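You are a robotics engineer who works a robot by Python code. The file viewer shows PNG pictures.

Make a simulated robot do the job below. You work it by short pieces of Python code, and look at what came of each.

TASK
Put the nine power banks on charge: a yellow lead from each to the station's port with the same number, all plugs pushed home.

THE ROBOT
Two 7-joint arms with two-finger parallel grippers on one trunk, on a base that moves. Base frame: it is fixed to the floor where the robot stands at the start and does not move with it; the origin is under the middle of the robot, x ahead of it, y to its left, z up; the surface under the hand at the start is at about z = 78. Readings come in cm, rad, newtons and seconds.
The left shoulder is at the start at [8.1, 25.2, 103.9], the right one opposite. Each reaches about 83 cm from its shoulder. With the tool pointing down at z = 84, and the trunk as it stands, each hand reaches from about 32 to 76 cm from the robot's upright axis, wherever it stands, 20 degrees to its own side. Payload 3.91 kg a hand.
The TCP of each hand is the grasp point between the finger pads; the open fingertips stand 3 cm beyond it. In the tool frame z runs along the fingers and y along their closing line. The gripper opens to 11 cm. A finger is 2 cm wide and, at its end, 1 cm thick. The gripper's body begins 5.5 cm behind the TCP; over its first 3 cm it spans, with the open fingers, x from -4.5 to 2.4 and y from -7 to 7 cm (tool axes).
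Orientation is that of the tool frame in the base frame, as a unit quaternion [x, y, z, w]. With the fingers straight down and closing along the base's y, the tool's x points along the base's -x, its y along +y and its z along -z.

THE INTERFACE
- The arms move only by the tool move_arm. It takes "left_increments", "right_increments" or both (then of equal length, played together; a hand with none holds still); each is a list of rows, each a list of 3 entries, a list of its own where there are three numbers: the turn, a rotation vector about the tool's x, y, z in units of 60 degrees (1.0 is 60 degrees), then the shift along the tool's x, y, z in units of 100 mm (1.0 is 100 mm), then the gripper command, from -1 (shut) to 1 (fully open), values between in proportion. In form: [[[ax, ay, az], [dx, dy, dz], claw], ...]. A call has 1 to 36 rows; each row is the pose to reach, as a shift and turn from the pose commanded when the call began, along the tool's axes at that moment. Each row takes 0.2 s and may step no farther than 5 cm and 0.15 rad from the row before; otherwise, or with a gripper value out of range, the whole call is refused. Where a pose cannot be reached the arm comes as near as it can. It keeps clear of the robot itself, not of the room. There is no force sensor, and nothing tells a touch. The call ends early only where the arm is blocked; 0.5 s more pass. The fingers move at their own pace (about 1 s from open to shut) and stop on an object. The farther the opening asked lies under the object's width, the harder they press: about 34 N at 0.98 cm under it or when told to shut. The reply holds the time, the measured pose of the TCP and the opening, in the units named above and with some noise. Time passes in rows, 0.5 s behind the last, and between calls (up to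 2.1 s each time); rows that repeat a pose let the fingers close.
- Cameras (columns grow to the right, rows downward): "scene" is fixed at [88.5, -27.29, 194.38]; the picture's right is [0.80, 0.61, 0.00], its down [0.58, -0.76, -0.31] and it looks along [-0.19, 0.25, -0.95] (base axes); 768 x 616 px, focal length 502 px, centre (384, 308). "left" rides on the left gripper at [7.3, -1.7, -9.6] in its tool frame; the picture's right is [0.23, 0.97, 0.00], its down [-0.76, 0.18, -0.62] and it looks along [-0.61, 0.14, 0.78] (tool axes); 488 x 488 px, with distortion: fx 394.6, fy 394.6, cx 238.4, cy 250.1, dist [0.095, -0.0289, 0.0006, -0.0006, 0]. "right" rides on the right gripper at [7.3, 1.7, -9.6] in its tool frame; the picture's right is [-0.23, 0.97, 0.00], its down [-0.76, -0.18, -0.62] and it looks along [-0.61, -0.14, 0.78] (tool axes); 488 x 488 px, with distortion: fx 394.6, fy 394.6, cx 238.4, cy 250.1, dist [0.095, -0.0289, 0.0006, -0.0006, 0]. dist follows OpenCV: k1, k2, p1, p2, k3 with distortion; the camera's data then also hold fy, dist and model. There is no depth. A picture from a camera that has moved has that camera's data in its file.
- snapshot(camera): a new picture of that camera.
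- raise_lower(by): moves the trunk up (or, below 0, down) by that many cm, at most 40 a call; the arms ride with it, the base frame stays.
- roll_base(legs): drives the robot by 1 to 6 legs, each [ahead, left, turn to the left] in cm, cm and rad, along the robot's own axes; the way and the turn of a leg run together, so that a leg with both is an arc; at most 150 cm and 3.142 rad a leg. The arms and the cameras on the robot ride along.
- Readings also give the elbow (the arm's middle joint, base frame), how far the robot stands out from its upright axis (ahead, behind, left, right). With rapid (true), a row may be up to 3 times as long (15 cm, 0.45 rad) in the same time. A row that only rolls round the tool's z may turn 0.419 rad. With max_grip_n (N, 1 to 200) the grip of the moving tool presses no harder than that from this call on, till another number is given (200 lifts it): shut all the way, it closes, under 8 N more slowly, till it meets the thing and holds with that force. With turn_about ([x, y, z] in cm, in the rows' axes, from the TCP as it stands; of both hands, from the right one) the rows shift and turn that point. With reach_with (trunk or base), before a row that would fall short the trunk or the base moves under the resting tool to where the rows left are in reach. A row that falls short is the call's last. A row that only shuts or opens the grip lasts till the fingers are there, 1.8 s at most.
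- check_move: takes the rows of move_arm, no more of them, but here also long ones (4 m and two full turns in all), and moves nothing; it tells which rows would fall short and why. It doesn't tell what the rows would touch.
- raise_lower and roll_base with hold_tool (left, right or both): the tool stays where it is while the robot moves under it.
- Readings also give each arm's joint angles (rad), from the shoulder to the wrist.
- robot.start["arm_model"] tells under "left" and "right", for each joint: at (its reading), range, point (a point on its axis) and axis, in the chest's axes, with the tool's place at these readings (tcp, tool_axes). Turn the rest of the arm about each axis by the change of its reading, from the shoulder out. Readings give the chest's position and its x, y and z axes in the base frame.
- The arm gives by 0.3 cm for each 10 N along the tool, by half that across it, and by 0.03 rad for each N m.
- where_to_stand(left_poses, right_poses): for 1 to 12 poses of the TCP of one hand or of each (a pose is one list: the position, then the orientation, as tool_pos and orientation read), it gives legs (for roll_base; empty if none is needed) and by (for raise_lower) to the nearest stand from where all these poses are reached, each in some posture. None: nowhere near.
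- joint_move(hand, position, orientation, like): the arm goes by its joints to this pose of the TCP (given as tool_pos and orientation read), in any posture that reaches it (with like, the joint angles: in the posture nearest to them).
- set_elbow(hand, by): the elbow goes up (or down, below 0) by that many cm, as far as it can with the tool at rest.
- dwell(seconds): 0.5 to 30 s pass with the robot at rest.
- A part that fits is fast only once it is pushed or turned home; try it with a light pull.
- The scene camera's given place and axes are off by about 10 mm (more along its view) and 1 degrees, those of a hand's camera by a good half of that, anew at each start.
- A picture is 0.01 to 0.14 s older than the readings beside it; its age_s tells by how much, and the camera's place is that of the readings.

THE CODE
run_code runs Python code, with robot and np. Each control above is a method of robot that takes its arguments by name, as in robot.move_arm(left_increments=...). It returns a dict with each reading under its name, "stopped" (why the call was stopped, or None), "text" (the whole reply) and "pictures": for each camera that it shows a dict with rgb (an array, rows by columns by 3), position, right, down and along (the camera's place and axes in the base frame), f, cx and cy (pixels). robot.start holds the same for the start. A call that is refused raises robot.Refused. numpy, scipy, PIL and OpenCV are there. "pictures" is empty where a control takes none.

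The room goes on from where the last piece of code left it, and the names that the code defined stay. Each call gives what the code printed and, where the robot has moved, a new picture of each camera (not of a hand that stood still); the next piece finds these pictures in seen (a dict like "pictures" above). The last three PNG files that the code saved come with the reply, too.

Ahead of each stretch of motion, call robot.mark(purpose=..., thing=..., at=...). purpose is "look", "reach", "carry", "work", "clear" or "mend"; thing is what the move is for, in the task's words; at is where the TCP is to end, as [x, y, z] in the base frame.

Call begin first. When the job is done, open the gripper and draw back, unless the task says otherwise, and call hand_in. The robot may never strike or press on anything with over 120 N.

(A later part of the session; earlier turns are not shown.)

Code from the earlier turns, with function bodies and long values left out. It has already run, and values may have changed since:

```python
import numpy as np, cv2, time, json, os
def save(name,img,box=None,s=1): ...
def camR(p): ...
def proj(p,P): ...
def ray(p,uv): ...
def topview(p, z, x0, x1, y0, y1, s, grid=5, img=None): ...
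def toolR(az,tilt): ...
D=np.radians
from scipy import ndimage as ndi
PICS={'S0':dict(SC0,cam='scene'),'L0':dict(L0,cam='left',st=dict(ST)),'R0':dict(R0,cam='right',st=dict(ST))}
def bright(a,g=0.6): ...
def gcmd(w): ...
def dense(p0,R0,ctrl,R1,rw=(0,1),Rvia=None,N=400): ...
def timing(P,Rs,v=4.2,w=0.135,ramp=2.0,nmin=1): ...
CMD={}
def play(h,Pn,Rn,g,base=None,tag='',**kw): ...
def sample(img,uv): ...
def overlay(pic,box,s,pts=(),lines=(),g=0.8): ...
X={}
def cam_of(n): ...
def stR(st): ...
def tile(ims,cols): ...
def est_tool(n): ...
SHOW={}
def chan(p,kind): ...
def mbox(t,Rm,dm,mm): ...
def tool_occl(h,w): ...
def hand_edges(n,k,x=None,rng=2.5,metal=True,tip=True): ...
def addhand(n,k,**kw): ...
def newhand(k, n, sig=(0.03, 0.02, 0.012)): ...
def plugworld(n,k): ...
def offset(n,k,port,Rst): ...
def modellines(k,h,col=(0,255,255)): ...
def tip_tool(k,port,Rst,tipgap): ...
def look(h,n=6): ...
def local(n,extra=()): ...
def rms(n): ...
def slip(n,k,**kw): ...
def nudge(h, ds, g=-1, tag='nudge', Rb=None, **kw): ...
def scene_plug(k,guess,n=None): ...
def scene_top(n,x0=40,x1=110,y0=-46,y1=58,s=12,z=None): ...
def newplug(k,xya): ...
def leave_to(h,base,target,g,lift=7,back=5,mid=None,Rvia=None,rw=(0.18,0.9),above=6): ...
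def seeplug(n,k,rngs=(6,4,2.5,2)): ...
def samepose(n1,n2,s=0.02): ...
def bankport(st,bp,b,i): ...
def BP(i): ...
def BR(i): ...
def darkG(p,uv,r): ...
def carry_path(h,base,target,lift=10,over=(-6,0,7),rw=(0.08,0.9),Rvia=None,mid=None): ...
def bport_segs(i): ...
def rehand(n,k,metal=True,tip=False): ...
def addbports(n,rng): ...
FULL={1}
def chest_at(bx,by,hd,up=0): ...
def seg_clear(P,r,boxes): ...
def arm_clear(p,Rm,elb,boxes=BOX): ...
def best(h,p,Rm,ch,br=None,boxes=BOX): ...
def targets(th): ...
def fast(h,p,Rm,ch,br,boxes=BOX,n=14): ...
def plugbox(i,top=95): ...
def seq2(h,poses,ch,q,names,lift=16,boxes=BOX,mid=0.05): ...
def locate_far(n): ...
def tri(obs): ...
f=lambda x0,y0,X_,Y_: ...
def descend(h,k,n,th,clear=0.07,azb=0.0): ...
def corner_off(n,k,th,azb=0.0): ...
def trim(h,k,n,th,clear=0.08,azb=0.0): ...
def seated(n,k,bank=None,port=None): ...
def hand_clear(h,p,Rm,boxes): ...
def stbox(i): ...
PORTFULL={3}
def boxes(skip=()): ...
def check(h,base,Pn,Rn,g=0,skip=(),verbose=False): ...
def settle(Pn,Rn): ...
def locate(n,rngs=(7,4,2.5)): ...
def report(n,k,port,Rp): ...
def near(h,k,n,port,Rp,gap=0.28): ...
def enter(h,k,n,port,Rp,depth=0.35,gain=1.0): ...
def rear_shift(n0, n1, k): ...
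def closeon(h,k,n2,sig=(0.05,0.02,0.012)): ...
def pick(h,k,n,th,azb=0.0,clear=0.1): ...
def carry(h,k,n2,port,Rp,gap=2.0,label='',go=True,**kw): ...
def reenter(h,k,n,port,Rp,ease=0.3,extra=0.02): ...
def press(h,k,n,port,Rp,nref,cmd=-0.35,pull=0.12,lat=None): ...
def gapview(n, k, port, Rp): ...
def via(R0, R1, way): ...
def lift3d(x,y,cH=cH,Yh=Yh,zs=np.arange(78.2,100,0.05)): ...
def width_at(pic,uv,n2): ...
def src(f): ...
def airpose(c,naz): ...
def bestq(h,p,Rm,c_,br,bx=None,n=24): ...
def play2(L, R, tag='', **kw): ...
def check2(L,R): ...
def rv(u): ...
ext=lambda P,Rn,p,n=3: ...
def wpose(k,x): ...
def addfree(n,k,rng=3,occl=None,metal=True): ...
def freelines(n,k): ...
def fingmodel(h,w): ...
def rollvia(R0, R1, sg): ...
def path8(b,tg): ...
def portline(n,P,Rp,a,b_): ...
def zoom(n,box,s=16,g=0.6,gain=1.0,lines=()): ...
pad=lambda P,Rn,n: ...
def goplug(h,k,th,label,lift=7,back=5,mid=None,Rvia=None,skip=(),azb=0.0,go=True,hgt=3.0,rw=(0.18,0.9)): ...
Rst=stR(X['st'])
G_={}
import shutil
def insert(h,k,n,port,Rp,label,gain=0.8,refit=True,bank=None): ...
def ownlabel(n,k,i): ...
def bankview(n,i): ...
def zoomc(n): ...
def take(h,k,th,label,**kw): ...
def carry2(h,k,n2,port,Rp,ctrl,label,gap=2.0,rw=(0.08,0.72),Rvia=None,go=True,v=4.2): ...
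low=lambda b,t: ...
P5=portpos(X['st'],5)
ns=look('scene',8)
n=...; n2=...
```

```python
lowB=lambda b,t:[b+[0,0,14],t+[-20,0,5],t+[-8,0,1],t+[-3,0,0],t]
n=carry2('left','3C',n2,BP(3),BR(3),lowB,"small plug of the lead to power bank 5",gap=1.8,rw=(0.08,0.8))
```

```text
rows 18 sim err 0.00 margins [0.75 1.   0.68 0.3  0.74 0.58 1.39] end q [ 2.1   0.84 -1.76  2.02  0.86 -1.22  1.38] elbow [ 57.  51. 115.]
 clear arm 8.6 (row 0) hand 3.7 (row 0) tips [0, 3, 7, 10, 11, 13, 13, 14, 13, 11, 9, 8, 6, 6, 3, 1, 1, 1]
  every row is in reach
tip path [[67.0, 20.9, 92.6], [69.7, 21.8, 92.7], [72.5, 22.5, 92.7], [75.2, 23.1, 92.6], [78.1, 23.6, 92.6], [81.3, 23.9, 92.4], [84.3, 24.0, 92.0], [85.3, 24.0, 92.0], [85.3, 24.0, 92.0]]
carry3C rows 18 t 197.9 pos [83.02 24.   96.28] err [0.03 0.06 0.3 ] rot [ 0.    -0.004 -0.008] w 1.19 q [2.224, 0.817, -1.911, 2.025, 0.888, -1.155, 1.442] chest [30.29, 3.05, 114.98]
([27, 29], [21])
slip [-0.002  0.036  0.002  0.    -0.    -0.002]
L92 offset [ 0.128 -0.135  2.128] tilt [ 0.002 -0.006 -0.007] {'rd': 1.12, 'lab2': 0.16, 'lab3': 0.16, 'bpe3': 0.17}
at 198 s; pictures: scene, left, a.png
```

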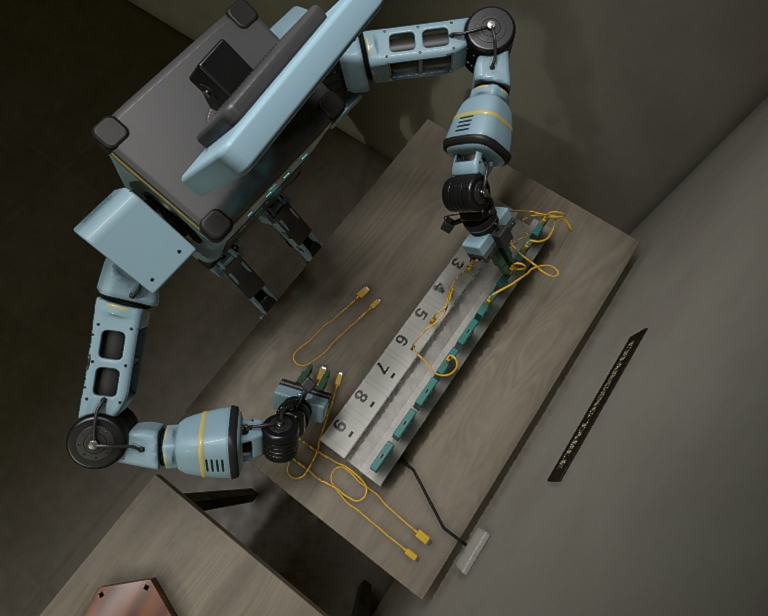

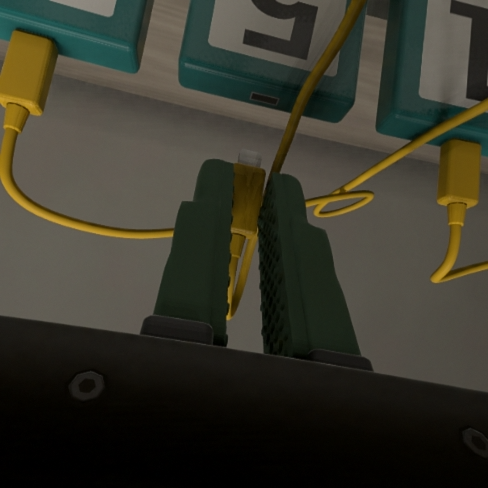

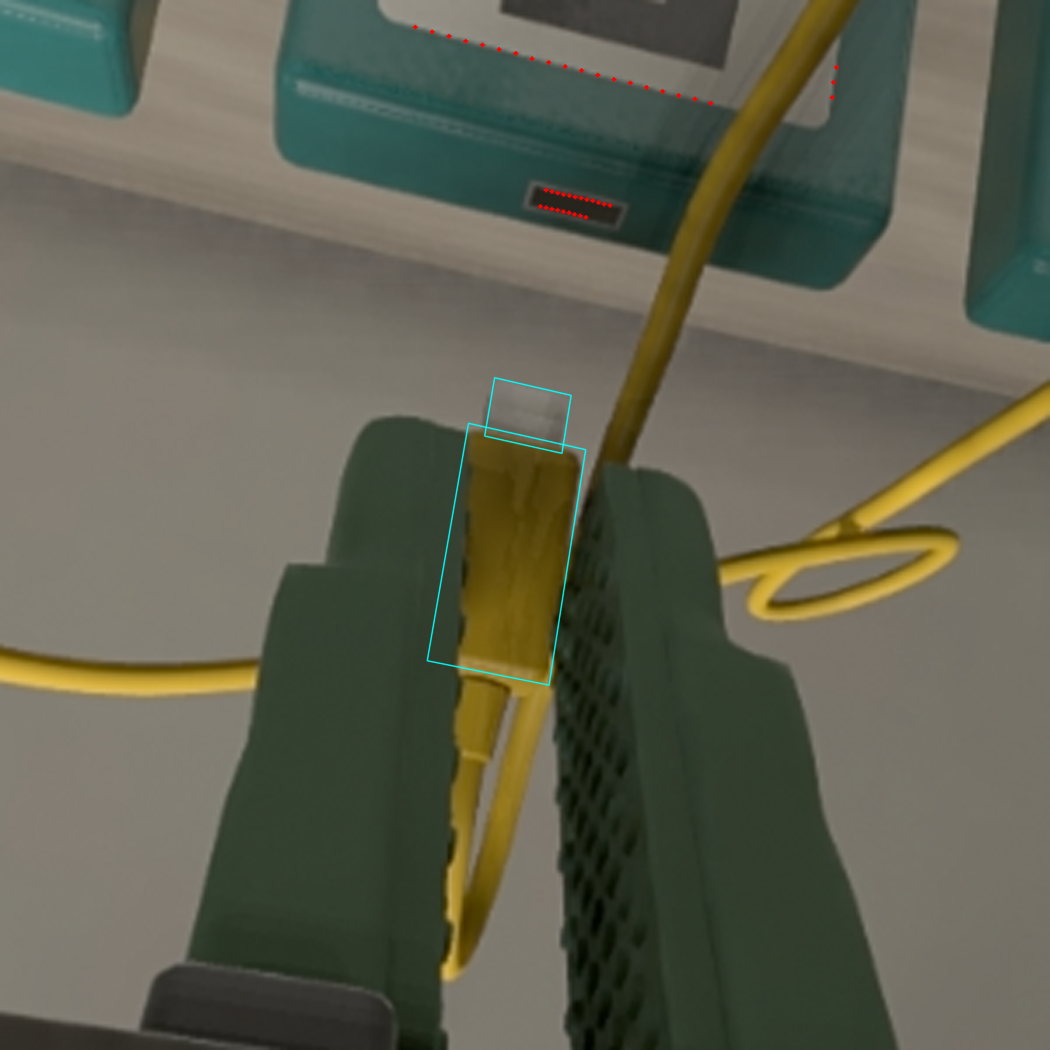

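```python
n='L92'; c=cam_of(n); pic=PICS[n]; tp,tR=est_tool(n)
def cordpt(n,uv,tg,dia=0.36):
    c=cam_of(n); tg=np.array(tg,float); tg/=np.linalg.norm(tg); n2=np.array([-tg[1],tg[0]]); s=np.arange(-11,11.01,0.1)
    v=np.mean([sample(chan(PICS[n],'y'),np.array(uv)+a*tg+s[:,None]*n2) for a in(-1,0,1)],0); i=np.argmax(ndi.gaussian_filter1d(v,15)*(np.abs(s)<4)); th=(v[i]+np.percentile(v,10))/2
    a=i
    while a>0 and v[a]>th: a-=1
    b=i
    while b<len(s)-1 and v[b]>th: b+=1
    w=s[b]-s[a]; u=np.array(uv)+n2*(s[a]+s[b])/2; r=ray(c,u)[0]; cz=r@c['along']
    return round(w,1),(c['position']+r*(dia*c['f']/w/cz)).round(1)
U=lambda x,y:(100+x/3.5,40+y/3.5)
for uv,tg in[((352,15),(1,-1.7)),((325,60),(1,-1.6)),(U(760,110),(1,-1.4)),(U(700,220),(1,-2.5)),(U(660,330),(1,-2.7)),(U(625,420),(1,-2.7)),(U(520,750),(1,-4)),(U(495,850),(1,-3.5)),(U(150,680),(1,0)),((12,170),(0.1,1)),((455,235),(0.2,-1))]:
    print(np.round(uv),cordpt(n,uv,tg))
print('finger tip corners',[(tp+tR@np.array([a,s*0.6,2.96])).round(2) for a in(1,-1) for s in(-1,1)],BP(3))
ns=look('scene',8); save('a.png',scene_top(ns,66,100,2,46,26))
```

```text
[352  15] (np.float64(12.5), array([81.2, 25.4, 89.7]))
[325  60] (np.float64(10.4), array([83.5, 25.6, 89.4]))
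[317.  71.] (np.float64(11.0), array([83. , 25.2, 90.3]))
[300. 103.] (np.float64(10.9), array([83.3, 24.9, 91.3]))
[289. 134.] (np.float64(8.9), array([86.2, 25.3, 90.8]))
[279. 160.] (np.float64(8.3), array([87.5, 25.4, 91.4]))
[249. 254.] (np.float64(8.2), array([88.7, 24.9, 95.4]))
[241. 283.] (np.float64(7.9), array([89.6, 25. , 96.6]))
[143. 234.] (np.float64(7.0), array([92.3, 20. , 94.7]))
[ 12 170] (np.float64(9.8), array([87. , 15.5, 94.5]))
[455 235] (np.float64(10.4), array([83.8, 30.9, 94.5]))
finger tip corners [array([84.24, 23.23, 93.38]), array([84.22, 24.43, 93.38]), array([85.77, 23.25, 94.67]), array([85.75, 24.45, 94.66])] [85.269 23.98  90.172]
at 198 s; pictures: a.png
```

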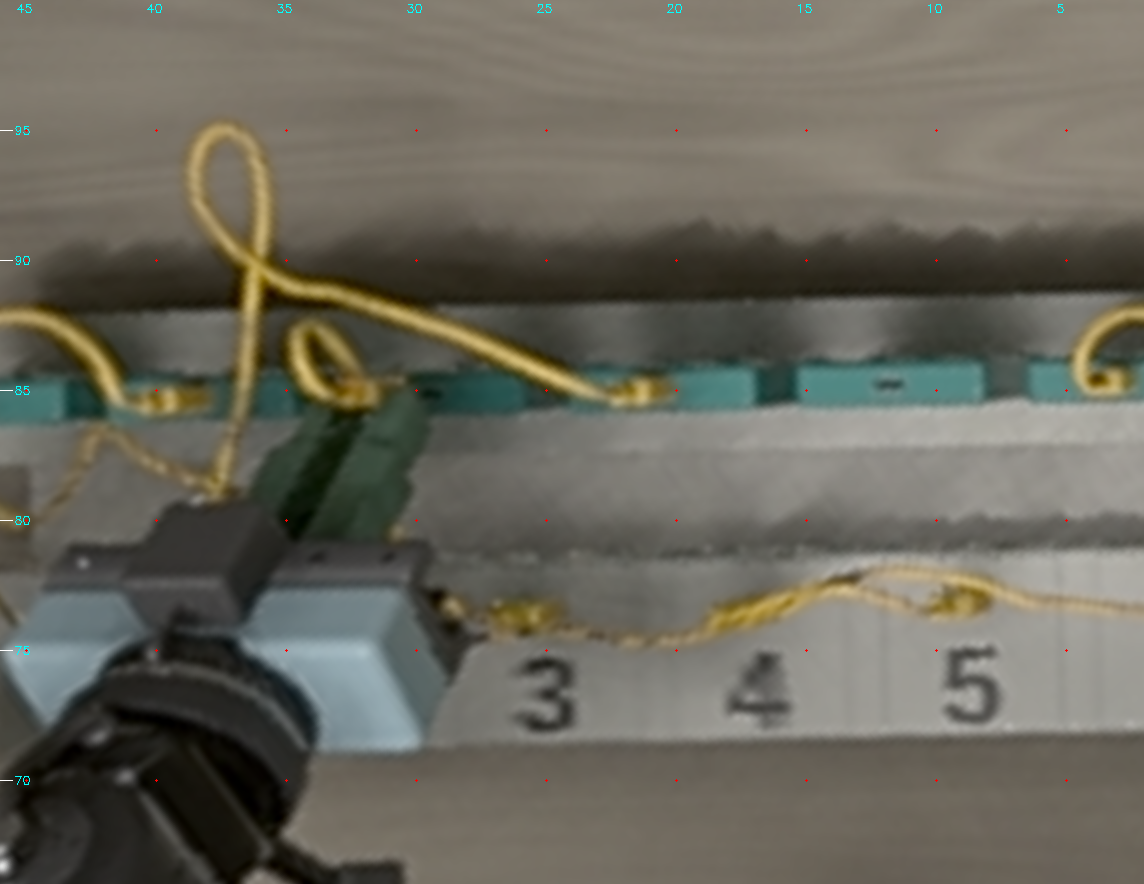

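```python
n=look('left'); locate(n); rehand(n,'3C',metal=True,tip=False); print(X['h3C'],rms(n)); report(n,'3C',BP(3),BR(3))
robot.mark(purpose='work',thing="small plug of the lead into power bank 5",at=[float(v) for v in tip_tool('3C',BP(3),BR(3),-0.63)[0]])
n=near('left','3C',n,BP(3),BR(3)); G_['nref']=n
save('a.png',overlay(PICS[n],(150,30,380,260),4.5,[(v,(255,0,0)) for q,v in SHOW.items() if q[1]==n and q[0]!='hand'],modellines('3C','left')))
```

```text
[ 0.025  0.029  0.004  0.    -0.001 -0.001] {'rd': 1.12, 'lab2': 0.16, 'lab3': 0.16, 'bpe3': 0.18, 'hand': 0.23}
L93 offset [ 0.122 -0.166  2.131] tilt [ 0.    -0.002 -0.006] {'rd': 1.12, 'lab2': 0.16, 'lab3': 0.16, 'bpe3': 0.18, 'hand': 0.23}
near3C rows 5 t 199.0 pos [82.99 24.08 94.44] err [ 0.01  0.12 -0.  ] rot [-0.001 -0.001  0.002] w 1.19 q [2.183, 0.815, -1.918, 2.021, 0.84, -1.147, 1.471] chest [30.31, 3.04, 114.98]
L94 offset [0.039 0.048 0.304] tilt [-0.    -0.003  0.002] {'rd': 0.73, 'lab2': 0.13, 'lab3': 0.16, 'lab4': 0.1}
at 199 s; pictures: scene, left, a.png
```

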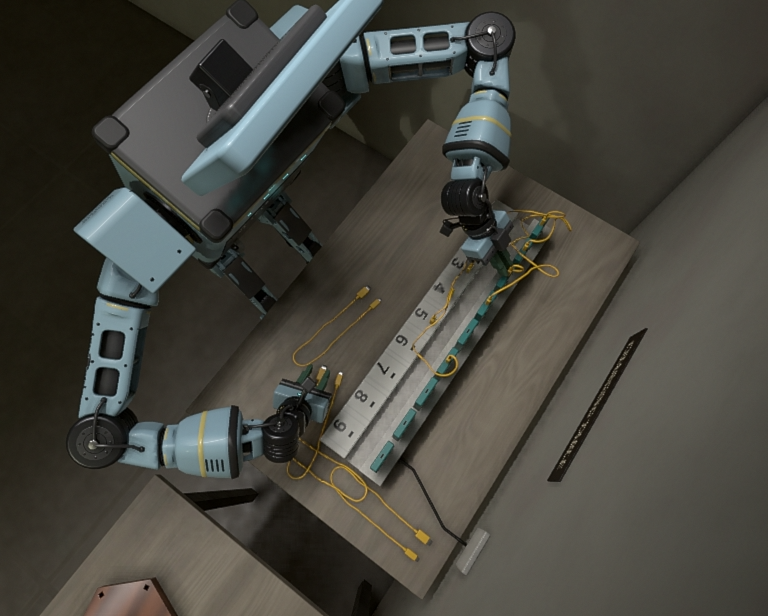

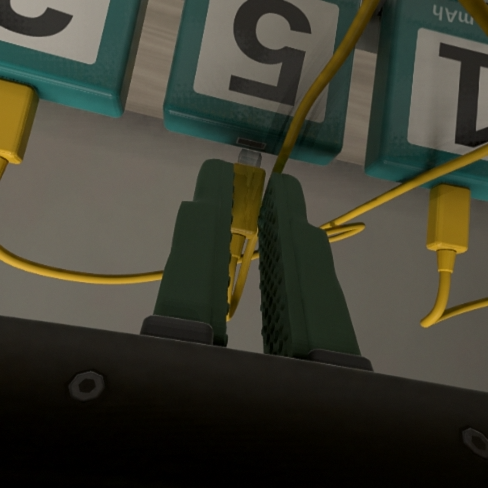

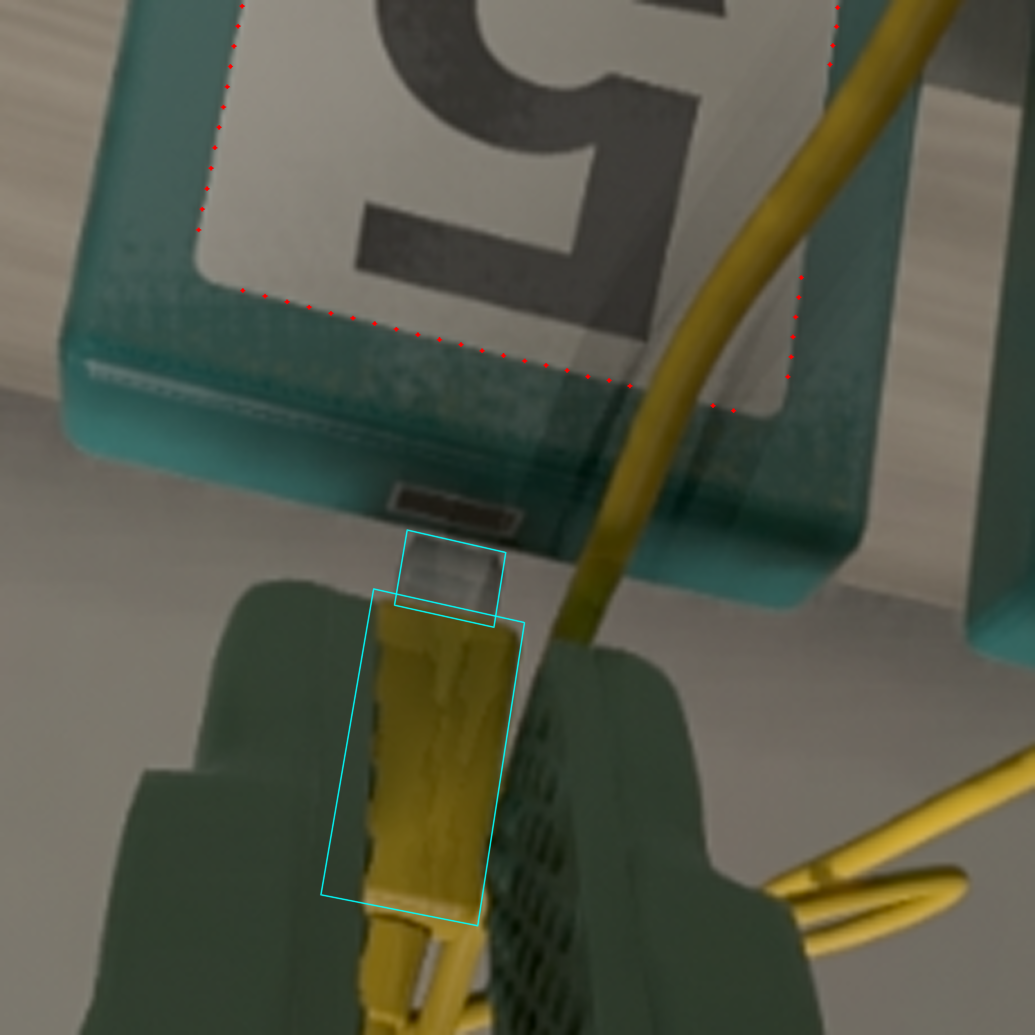

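```python
FULL.add(3); n=enter('left','3C',n,BP(3),BR(3),depth=0.35,gain=0.75); o=ownlabel(n,'3C',3); print(o); shutil.copy('a.png','c.png')
if o[0][2]<=-0.075 and np.abs(o[0][:2]).max()<0.1:
    n=press('left','3C',n,BP(3),BR(3),G_['nref']); print(ownlabel(n,'3C',3)); save('b.png',gapview(n,'3C',BP(3),BR(3)))
```

```text
enter3C rows 5 t 200.1 pos [82.93 23.87 94.09] err [-0.02 -0.06  0.3 ] rot [ 0.001 -0.005  0.003] w 1.19 q [2.171, 0.812, -1.918, 2.021, 0.824, -1.15, 1.48] chest [30.26, 3.02, 114.99]
L95 offset [-0.043 -0.093 -0.103] tilt [ 0.001 -0.005  0.002] {'rd': 0.54, 'lab2': 0.27, 'lab3': 0.33, 'lab4': 0.29}
slip [-0.002  0.008  0.002  0.    -0.    -0.005]
(array([-0.055, -0.088, -0.11 ]), array([ 0.001, -0.005,  0.003]), 0.09)
press3C rows 7 t 201.7 pos [82.9  23.95 93.52] err [-0.07 -0.03 -0.11] rot [-0.002 -0.001 -0.001] w 1.19 q [2.157, 0.815, -1.913, 2.019, 0.82, -1.145, 1.475] chest [30.3, 3.02, 114.97]
L96 offset [-0.115 -0.029 -0.608] tilt [-0.001  0.001  0.   ] {'rd': 0.44, 'lab2': 0.14, 'lab3': 0.3, 'lab4': 0.17}
slip (np.float64(0.01), np.float64(0.52)) DEPTH 0.62 of 0.63
(array([-0.077, -0.033, -0.619]), array([-0.   ,  0.007, -0.   ]), 0.13)
at 202 s; pictures: scene, left, c.png, a.png, b.png
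```

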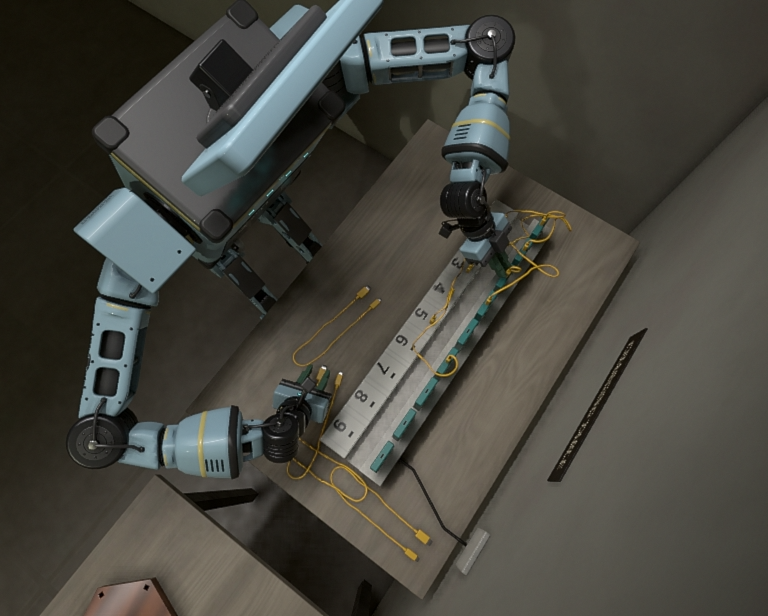

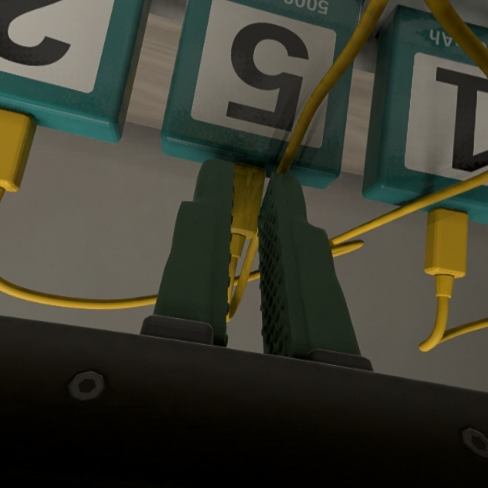

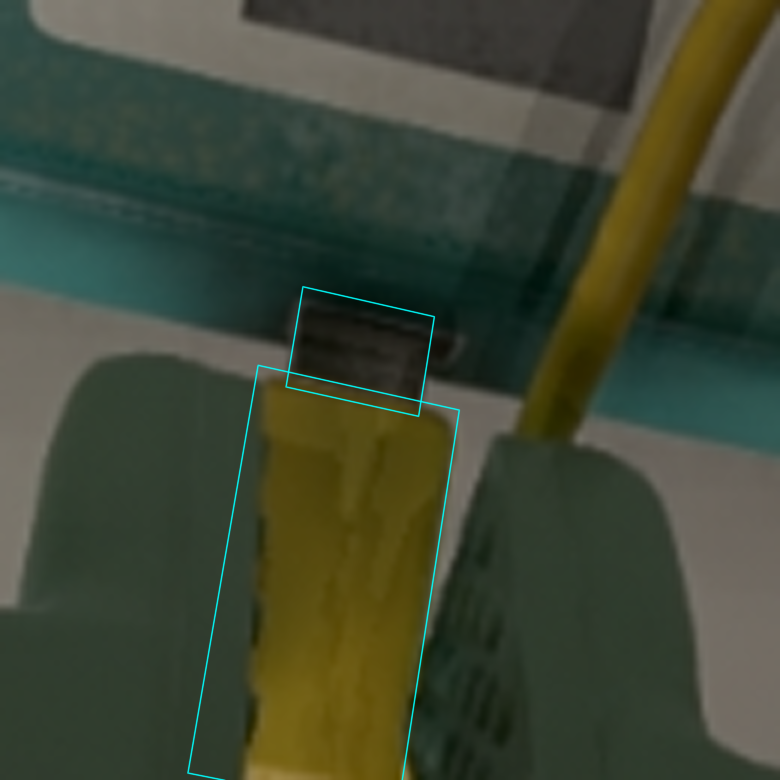

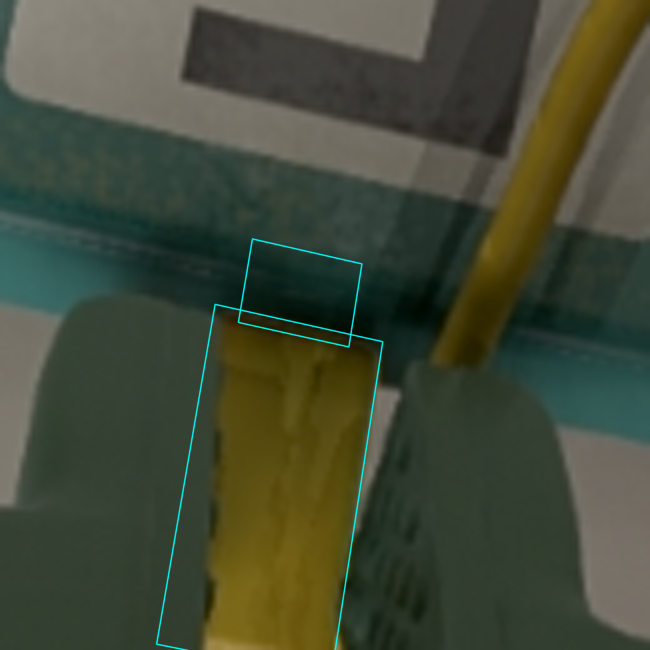

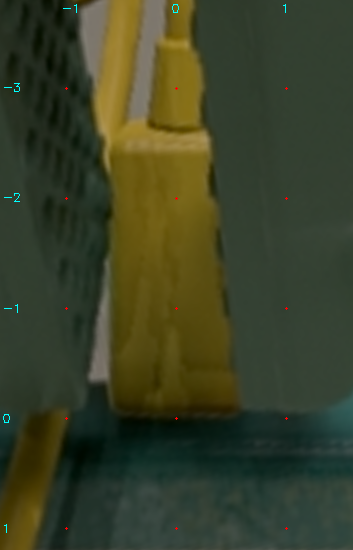

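```python
seated(n,'3C',bank=3)
b=CMD['left']; p0,R0=b; pe=np.array([62,42,98.]); Re=toolR(D(140),D(-30))
Pn,Rn=timing(*dense(p0,R0,[p0-7*R0[:,2],p0+[-14,4,9],pe],Re,rw=(0.25,1)))
Pn=np.vstack([p0,Pn]); Rn=np.concatenate([R0[None],Rn]); g=np.interp(np.arange(len(Pn)),[0,4,len(Pn)-2],[gcmd(2.4),gcmd(2.4),1])
if check('left',b,Pn,Rn,g,skip=[('B',3)]):
    robot.mark(purpose='clear',thing="small plug in power bank 5",at=[float(v) for v in pe])
    play('left',Pn,Rn,g,base=b,tag='clear3')
    n=look('right'); seeplug(n,'5A',rngs=(9,6,4,2.5,2)); save('a.png',overlay(PICS[n],(180,130,340,330),5,[(SHOW['plug',n],(255,0,0))]))
```

```text
rows 11 sim err 0.00 margins [0.65 0.73 0.67 0.08 1.21 0.76 1.53] end q [ 2.26  1.84 -1.75  2.36  1.65 -1.13 -0.18] elbow [ 27.  61. 112.]
 clear arm 11.4 (row 8) hand 6.3 (row 0) tips [0, 0, 2, 6, 9, 10, 11, 13, 14, 14, 14]
  every row is in reach
clear3 rows 11 t 204.7 pos [61.98 42.11 98.24] err [-0.02  0.11  0.24] rot [0.003 0.001 0.001] w 10.97 q [2.424, 1.852, -1.862, 2.36, 1.646, -1.19, -0.18] chest [30.3, 3.07, 114.72]
R12 5A [ 63.572 -17.409] az 109.8 73 {'rd': 0.78, 'plug': 0.51}
at 205 s; pictures: scene, left, a.png
```

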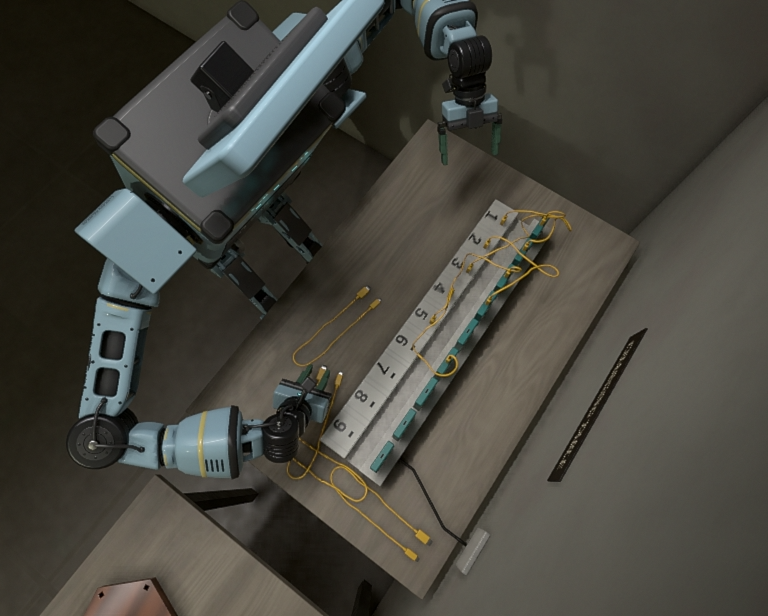

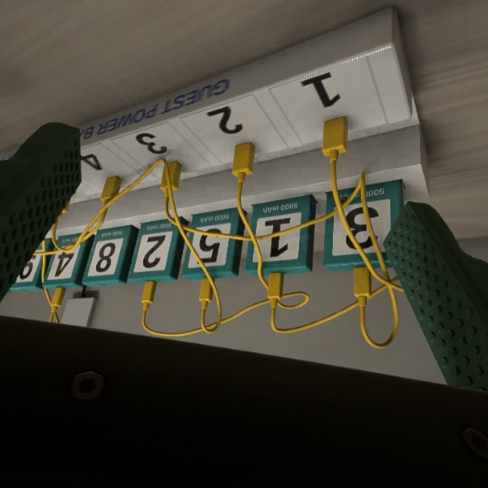

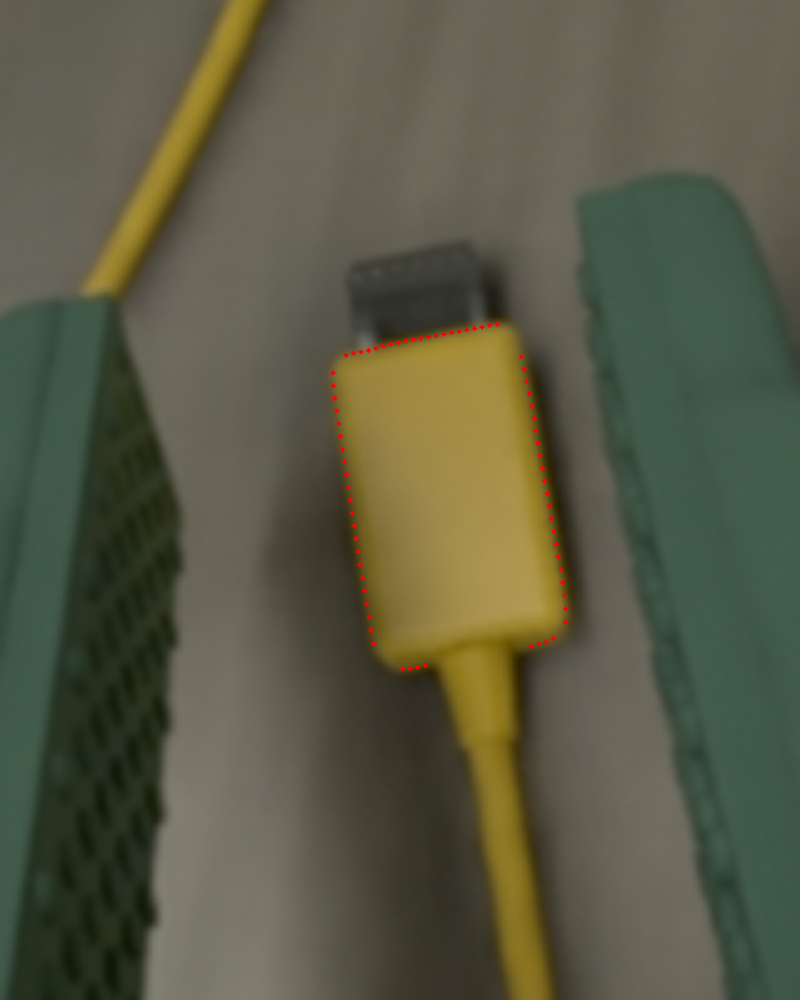

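```python
def tv(n,x0,x1,y0,y1,s):
    c=cam_of(n) if n[0]!='S' else cam_of('S0'); c['rgb']=bright(PICS[n]['rgb'],0.75); return topview(c,78.5,x0,x1,y0,y1,s)
ns=look('scene',16)
save('a.png',tile([tv(m,60,95,-42,-24,26) for m in('L54',ns,'S20')],3))
for m in PICS:
    if m[0]!='S' and 'c'+m in X:
        c=cam_of(m); 
        for P in([72,-33,78.5],[84,-33,78.5]):
            q=(np.array(P)-c['position'])@camR(c); uv=proj(c,P)[0]
            if q[2]>0 and abs(q[0]/q[2])<0.7 and abs(q[1]/q[2])<0.7 and 0<uv[0]<488 and 0<uv[1]<330 and np.linalg.norm(q)<62: print(m,P,uv.round(),round(np.linalg.norm(q)),end='; ')
```

```text
R1 [72, -33, 78.5] [ 99. 178.] 58; R3 [72, -33, 78.5] [232.  62.] 61; L54 [72, -33, 78.5] [ 95. 179.] 49; L54 [84, -33, 78.5] [160. 262.] 49; L55 [72, -33, 78.5] [ 95. 179.] 49; L55 [84, -33, 78.5] [160. 262.] 49; L56 [72, -33, 78.5] [ 95. 179.] 49; L56 [84, -33, 78.5] [160. 262.] 49;
at 205 s; pictures: a.png
```

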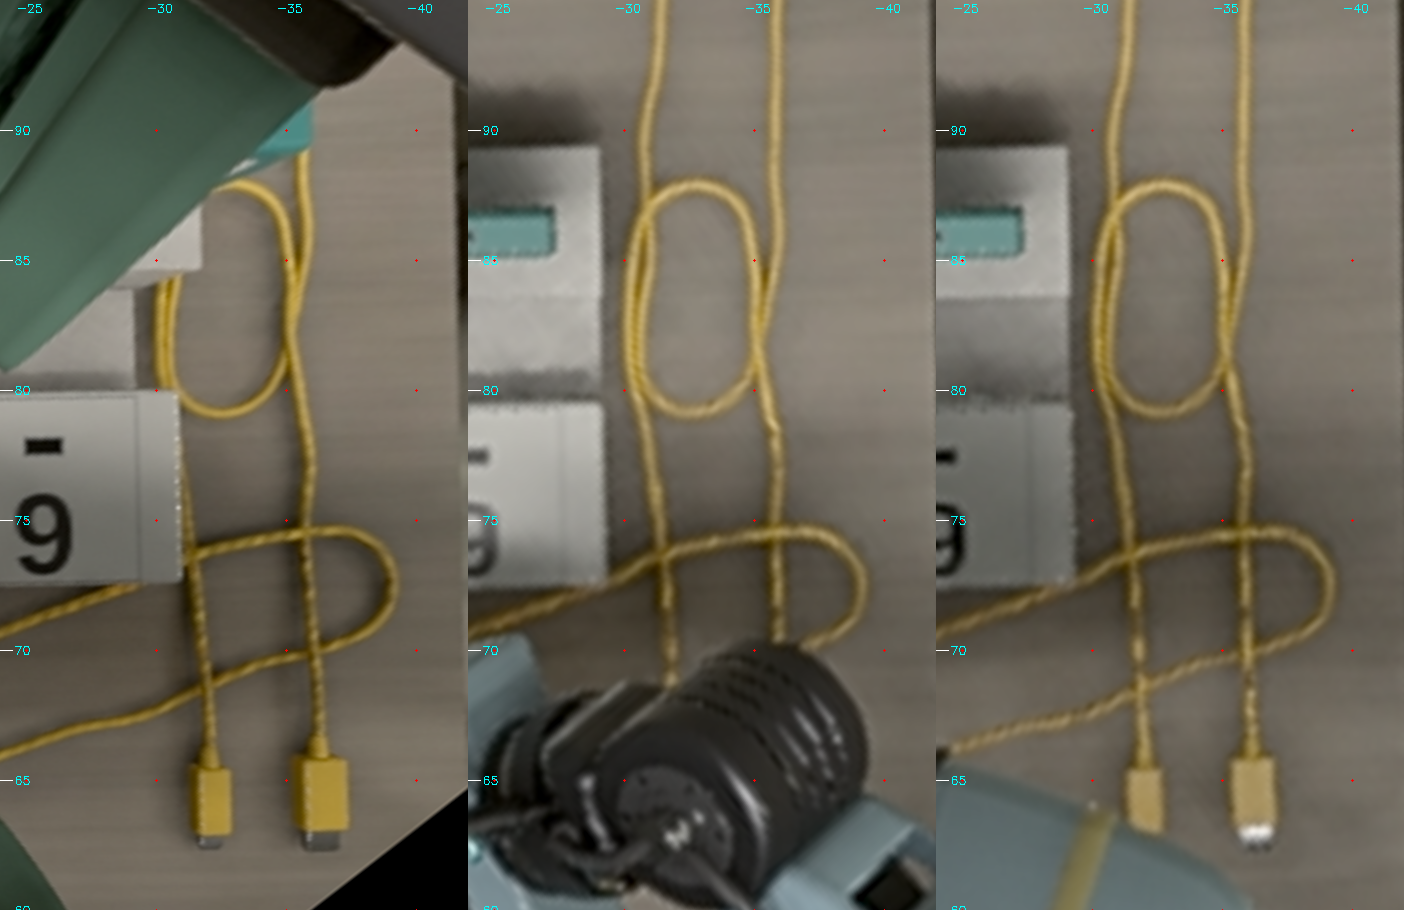

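```python
def ycen(n,x,y0,w=0.9):
    c=cam_of(n) if n[0]!='S' else cam_of('S0'); ys=y0+np.arange(-w,w+.001,0.02)
    v=np.mean([sample(chan(PICS[n],'y'),proj(c,np.c_[np.full(len(ys),x+dx),ys,np.full(len(ys),78.4)])) for dx in(-.25,0,.25)],0)
    v=np.clip(v-(v.min()+0.45*(v.max()-v.min())),0,None); return (v*ys).sum()/v.sum()
print(cam_of('L54')['position'],cam_of('S0')['position'])
for nm,pts in[('6C strand',[(66.8,-32),(67.6,-32),(69.8,-31.8),(71,-31.7),(72.3,-31.6),(75,-31.3)]),('6A strand',[(67,-36.1),(68.5,-36),(71.2,-35.9),(72.3,-35.9),(73.4,-35.9),(75.6,-35.8),(77,-35.8),(78.5,-35.7),(81.5,-35.1),(82.5,-35.1)])]:
    print(nm,[(x,round((ycen('S20',x,y)-ycen('L54',x,y))/0.68,2)) for x,y in pts])
for nm,pts,w in[('6 upper',[(85.5,-34.9),(86.3,-34.7)],0.5),('7',[(85.5,-35.8),(86.5,-35.8),(88,-35.8)],0.5)]:
    print(nm,[(x,round((ycen('S20',x,y,w)-ycen('L54',x,y,w))/0.68,2)) for x,y in pts])
save('a.png',tile([zoom('L54',(40,150,200,310),5,0.7,1.2),zoom('S20',(275,420,385,520),8,0.7,1.0)],2))
```

```text
[ 76.369  -5.584 118.419] [ 88.98  -27.02  194.971]
6C strand [(66.8, np.float64(0.25)), (67.6, np.float64(0.3)), (69.8, np.float64(0.12)), (71, np.float64(0.05)), (72.3, np.float64(-0.04)), (75, np.float64(-0.14))]
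6A strand [(67, np.float64(0.33)), (68.5, np.float64(0.37)), (71.2, np.float64(0.16)), (72.3, np.float64(0.11)), (73.4, np.float64(0.05)), (75.6, np.float64(0.05)), (77, np.float64(0.1)), (78.5, np.float64(0.13)), (81.5, np.float64(0.16)), (82.5, np.float64(0.11))]
6 upper [(85.5, np.float64(0.34)), (86.3, np.float64(0.33))]
7 [(85.5, np.float64(-0.2)), (86.5, np.float64(-0.1)), (88, np.float64(-0.12))]
at 205 s; pictures: a.png
```

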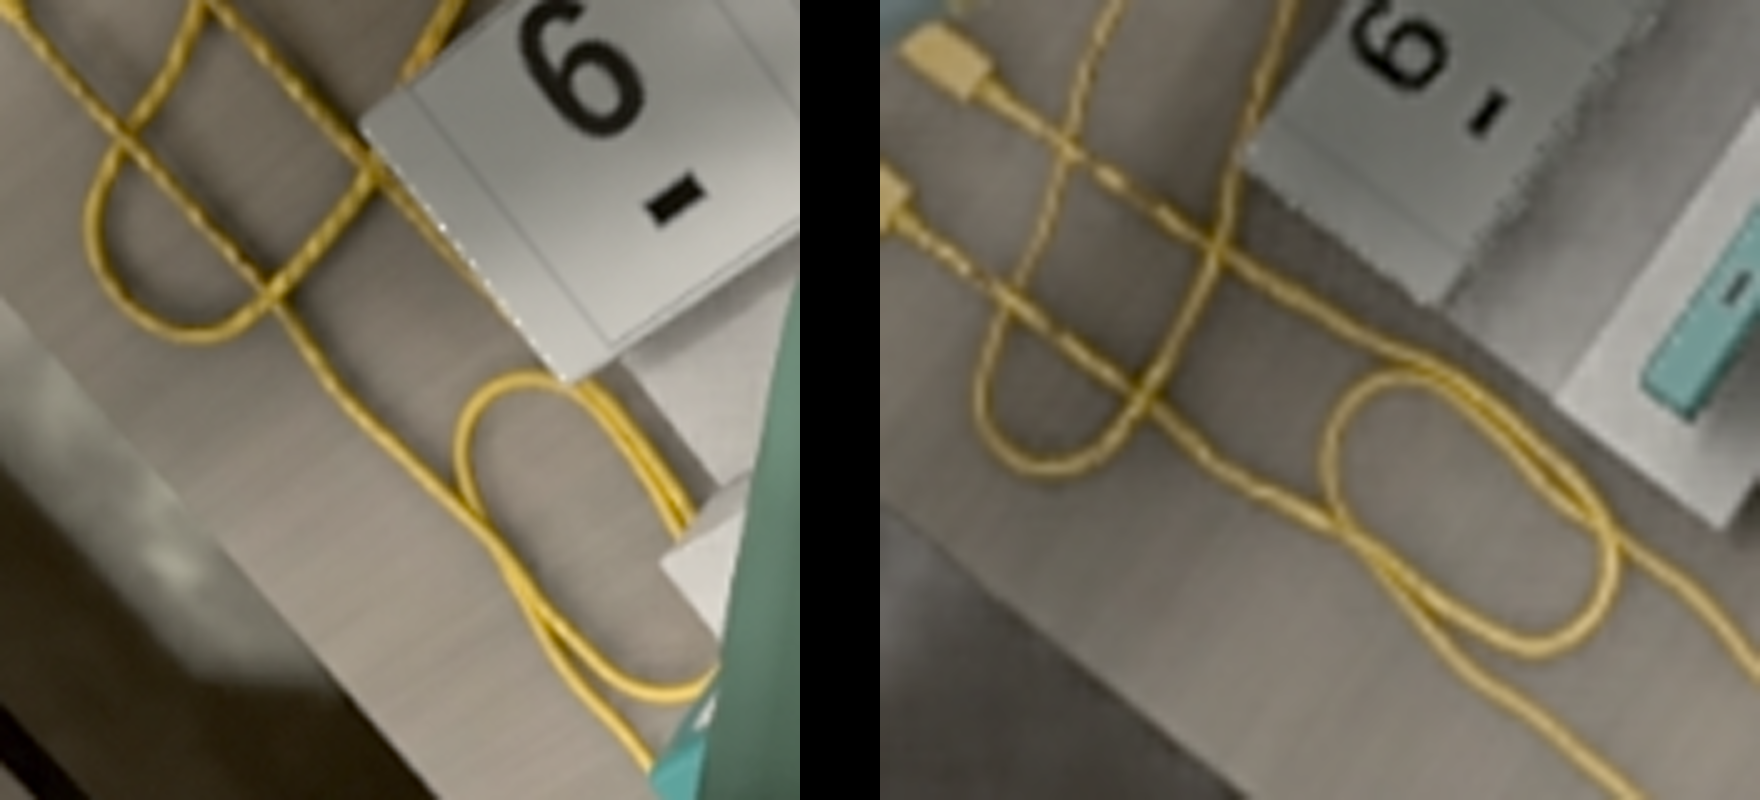

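```python
def xcen(n,x0,y,w=0.8,sl=0.0):
    c=cam_of(n) if n[0]!='S' else cam_of('S0'); xs=x0+np.arange(-w,w+.001,0.02)
    v=np.mean([sample(chan(PICS[n],'y'),proj(c,np.c_[xs+sl*dy,np.full(len(xs),y+dy),np.full(len(xs),78.4)])) for dy in(-.4,-.2,0,.2,.4)],0)
    v=np.clip(v-(v.min()+0.45*(v.max()-v.min())),0,None); return (v*xs).sum()/v.sum()
for m in('R0','R1','R2','R3'): print(m,cam_of(m)['position'],proj(cam_of(m),[[70,-34,78.4],[66,-24,78.4]]).round())
ya=[-24,-26,-28,-29.5,-30.7,-33.3,-34,-34.7,-37.2]; xa=np.interp([-y for y in ya],[24,29.5,32,36,37.5],[66,67.5,68.7,69.9,70.3])
yc=[-20,-22,-24,-26,-30,-32.8,-33.6,-34.5,-37.2]; xc=np.interp([-y for y in yc],[20,24,30,31.5,36,37.5],[69,70.6,73,73.7,74.5,74.5])
for m in('R1','R3'):
    cm=cam_of(m)['position']; cs=cam_of('S0')['position']
    for nm,ys,xs in(('A',ya,xa),('C',yc,xc)):
        out=[]
        for y,x in zip(ys,xs):
            k=(x-cm[0])/(cm[2]-78.4)-(x-cs[0])/(cs[2]-78.4)
            out.append((y,round(float((xcen(m,x,y,sl=-0.3)-xcen('S4' if 'S4' in PICS else 'S0',x,y,sl=-0.3))/k),2)))
        print(m,nm,round(k,2),out)
save('a.png',tile([tv(m,60,80,-42,-22,34) for m in('R1','R3','L54','L55')],2))
```

```text
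R0 [ 34.619  -8.893 127.158] [[135. 257.]
 [188. 225.]]
R1 [ 50.634  -8.749 127.146] [[ 86. 166.]
 [146. 121.]]
R2 [ 50.739  -8.762 137.052] [[105. 135.]
 [158.  95.]]
R3 [ 60.382 -24.986 137.345] [[218.  52.]
 [270. -29.]]
R1 A 0.56 [(-24, -0.1), (-26, -0.14), (-28, -0.13), (-29.5, -0.14), (-30.7, -0.11), (-33.3, -0.12), (-34, -0.14), (-34.7, -0.14), (-37.2, -0.1)]
R1 C 0.61 [(-20, 0.01), (-22, -0.07), (-24, -0.13), (-26, -0.08), (-30, 0.06), (-32.8, 0.22), (-33.6, 0.25), (-34.5, 0.26), (-37.2, 0.35)]
R3 A 0.33 [(-24, -0.98), (-26, -0.08), (-28, -0.59), (-29.5, -0.21), (-30.7, -0.13), (-33.3, -0.1), (-34, -0.18), (-34.7, -0.24), (-37.2, -0.1)]
R3 C 0.36 [(-20, -2.13), (-22, -2.15), (-24, -0.12), (-26, -0.04), (-30, 0.23), (-32.8, 0.21), (-33.6, 0.23), (-34.5, 0.23), (-37.2, 0.09)]
at 205 s; pictures: a.png
```

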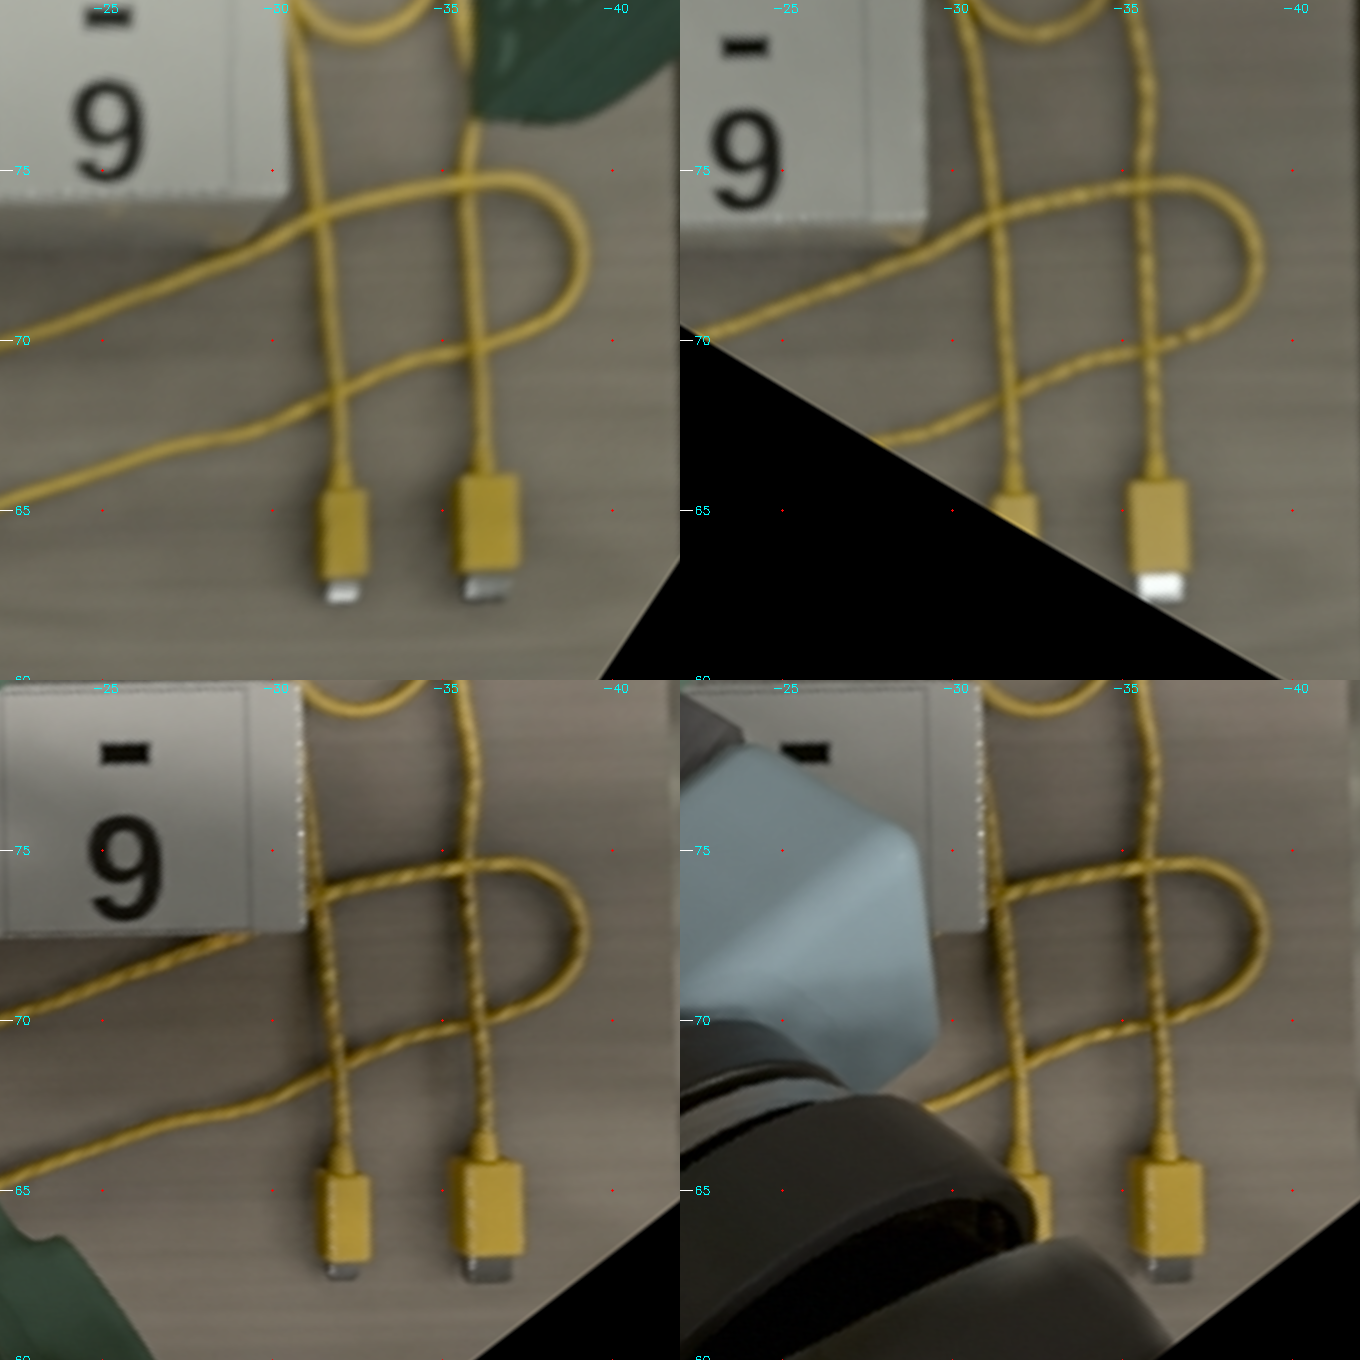

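```python
for m in('R0','R1','R2','R3'):
    cm=cam_of(m)['position']; cs=cam_of('S0')['position']
    for nm,pts in(('L6 apex',[(87.6,-31.5),(87.9,-32.1),(88,-32.7),(87.9,-33.3),(87.6,-33.9)]),('L7 apex',[(79.5,-31.5),(79.2,-32.1),(79.1,-32.7),(79.2,-33.3),(79.5,-33.9)])):
        out=[]
        for x,y in pts:
            k=(x-cm[0])/(cm[2]-78.4)-(x-cs[0])/(cs[2]-78.4)
            out.append((y,round(float((xcen(m,x,y,1.0)-xcen('S20',x,y,1.0))/k),2)))
        print(m,nm,round(k,2),out)
save('a.png',tile([tv(m,76,96,-42,-26,34) for m in('R0','R1','R2','R3','S20')],3))
```

```text
R0 L6 apex 1.1 [(-31.5, 0.1), (-32.1, 0.18), (-32.7, 0.25), (-33.3, 0.3), (-33.9, 0.35)]
R0 L7 apex 1.0 [(-31.5, -0.23), (-32.1, -0.18), (-32.7, -0.16), (-33.3, -0.14), (-33.9, -0.11)]
R1 L6 apex 0.77 [(-31.5, 0.08), (-32.1, 0.17), (-32.7, 0.25), (-33.3, 0.33), (-33.9, 0.38)]
R1 L7 apex 0.67 [(-31.5, -0.2), (-32.1, -0.2), (-32.7, -0.17), (-33.3, -0.14), (-33.9, -0.1)]
R2 L6 apex 0.64 [(-31.5, 0.09), (-32.1, 0.15), (-32.7, 0.23), (-33.3, 0.3), (-33.9, 0.42)]
R2 L7 apex 0.57 [(-31.5, -0.17), (-32.1, -0.2), (-32.7, -0.18), (-33.3, -0.16), (-33.9, -0.12)]
R3 L6 apex 0.47 [(-31.5, 0.33), (-32.1, 0.27), (-32.7, 0.21), (-33.3, 0.11), (-33.9, 0.02)]
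R3 L7 apex 0.41 [(-31.5, -0.5), (-32.1, -0.4), (-32.7, -0.27), (-33.3, -0.15), (-33.9, 0.11)]
at 205 s; pictures: a.png
```

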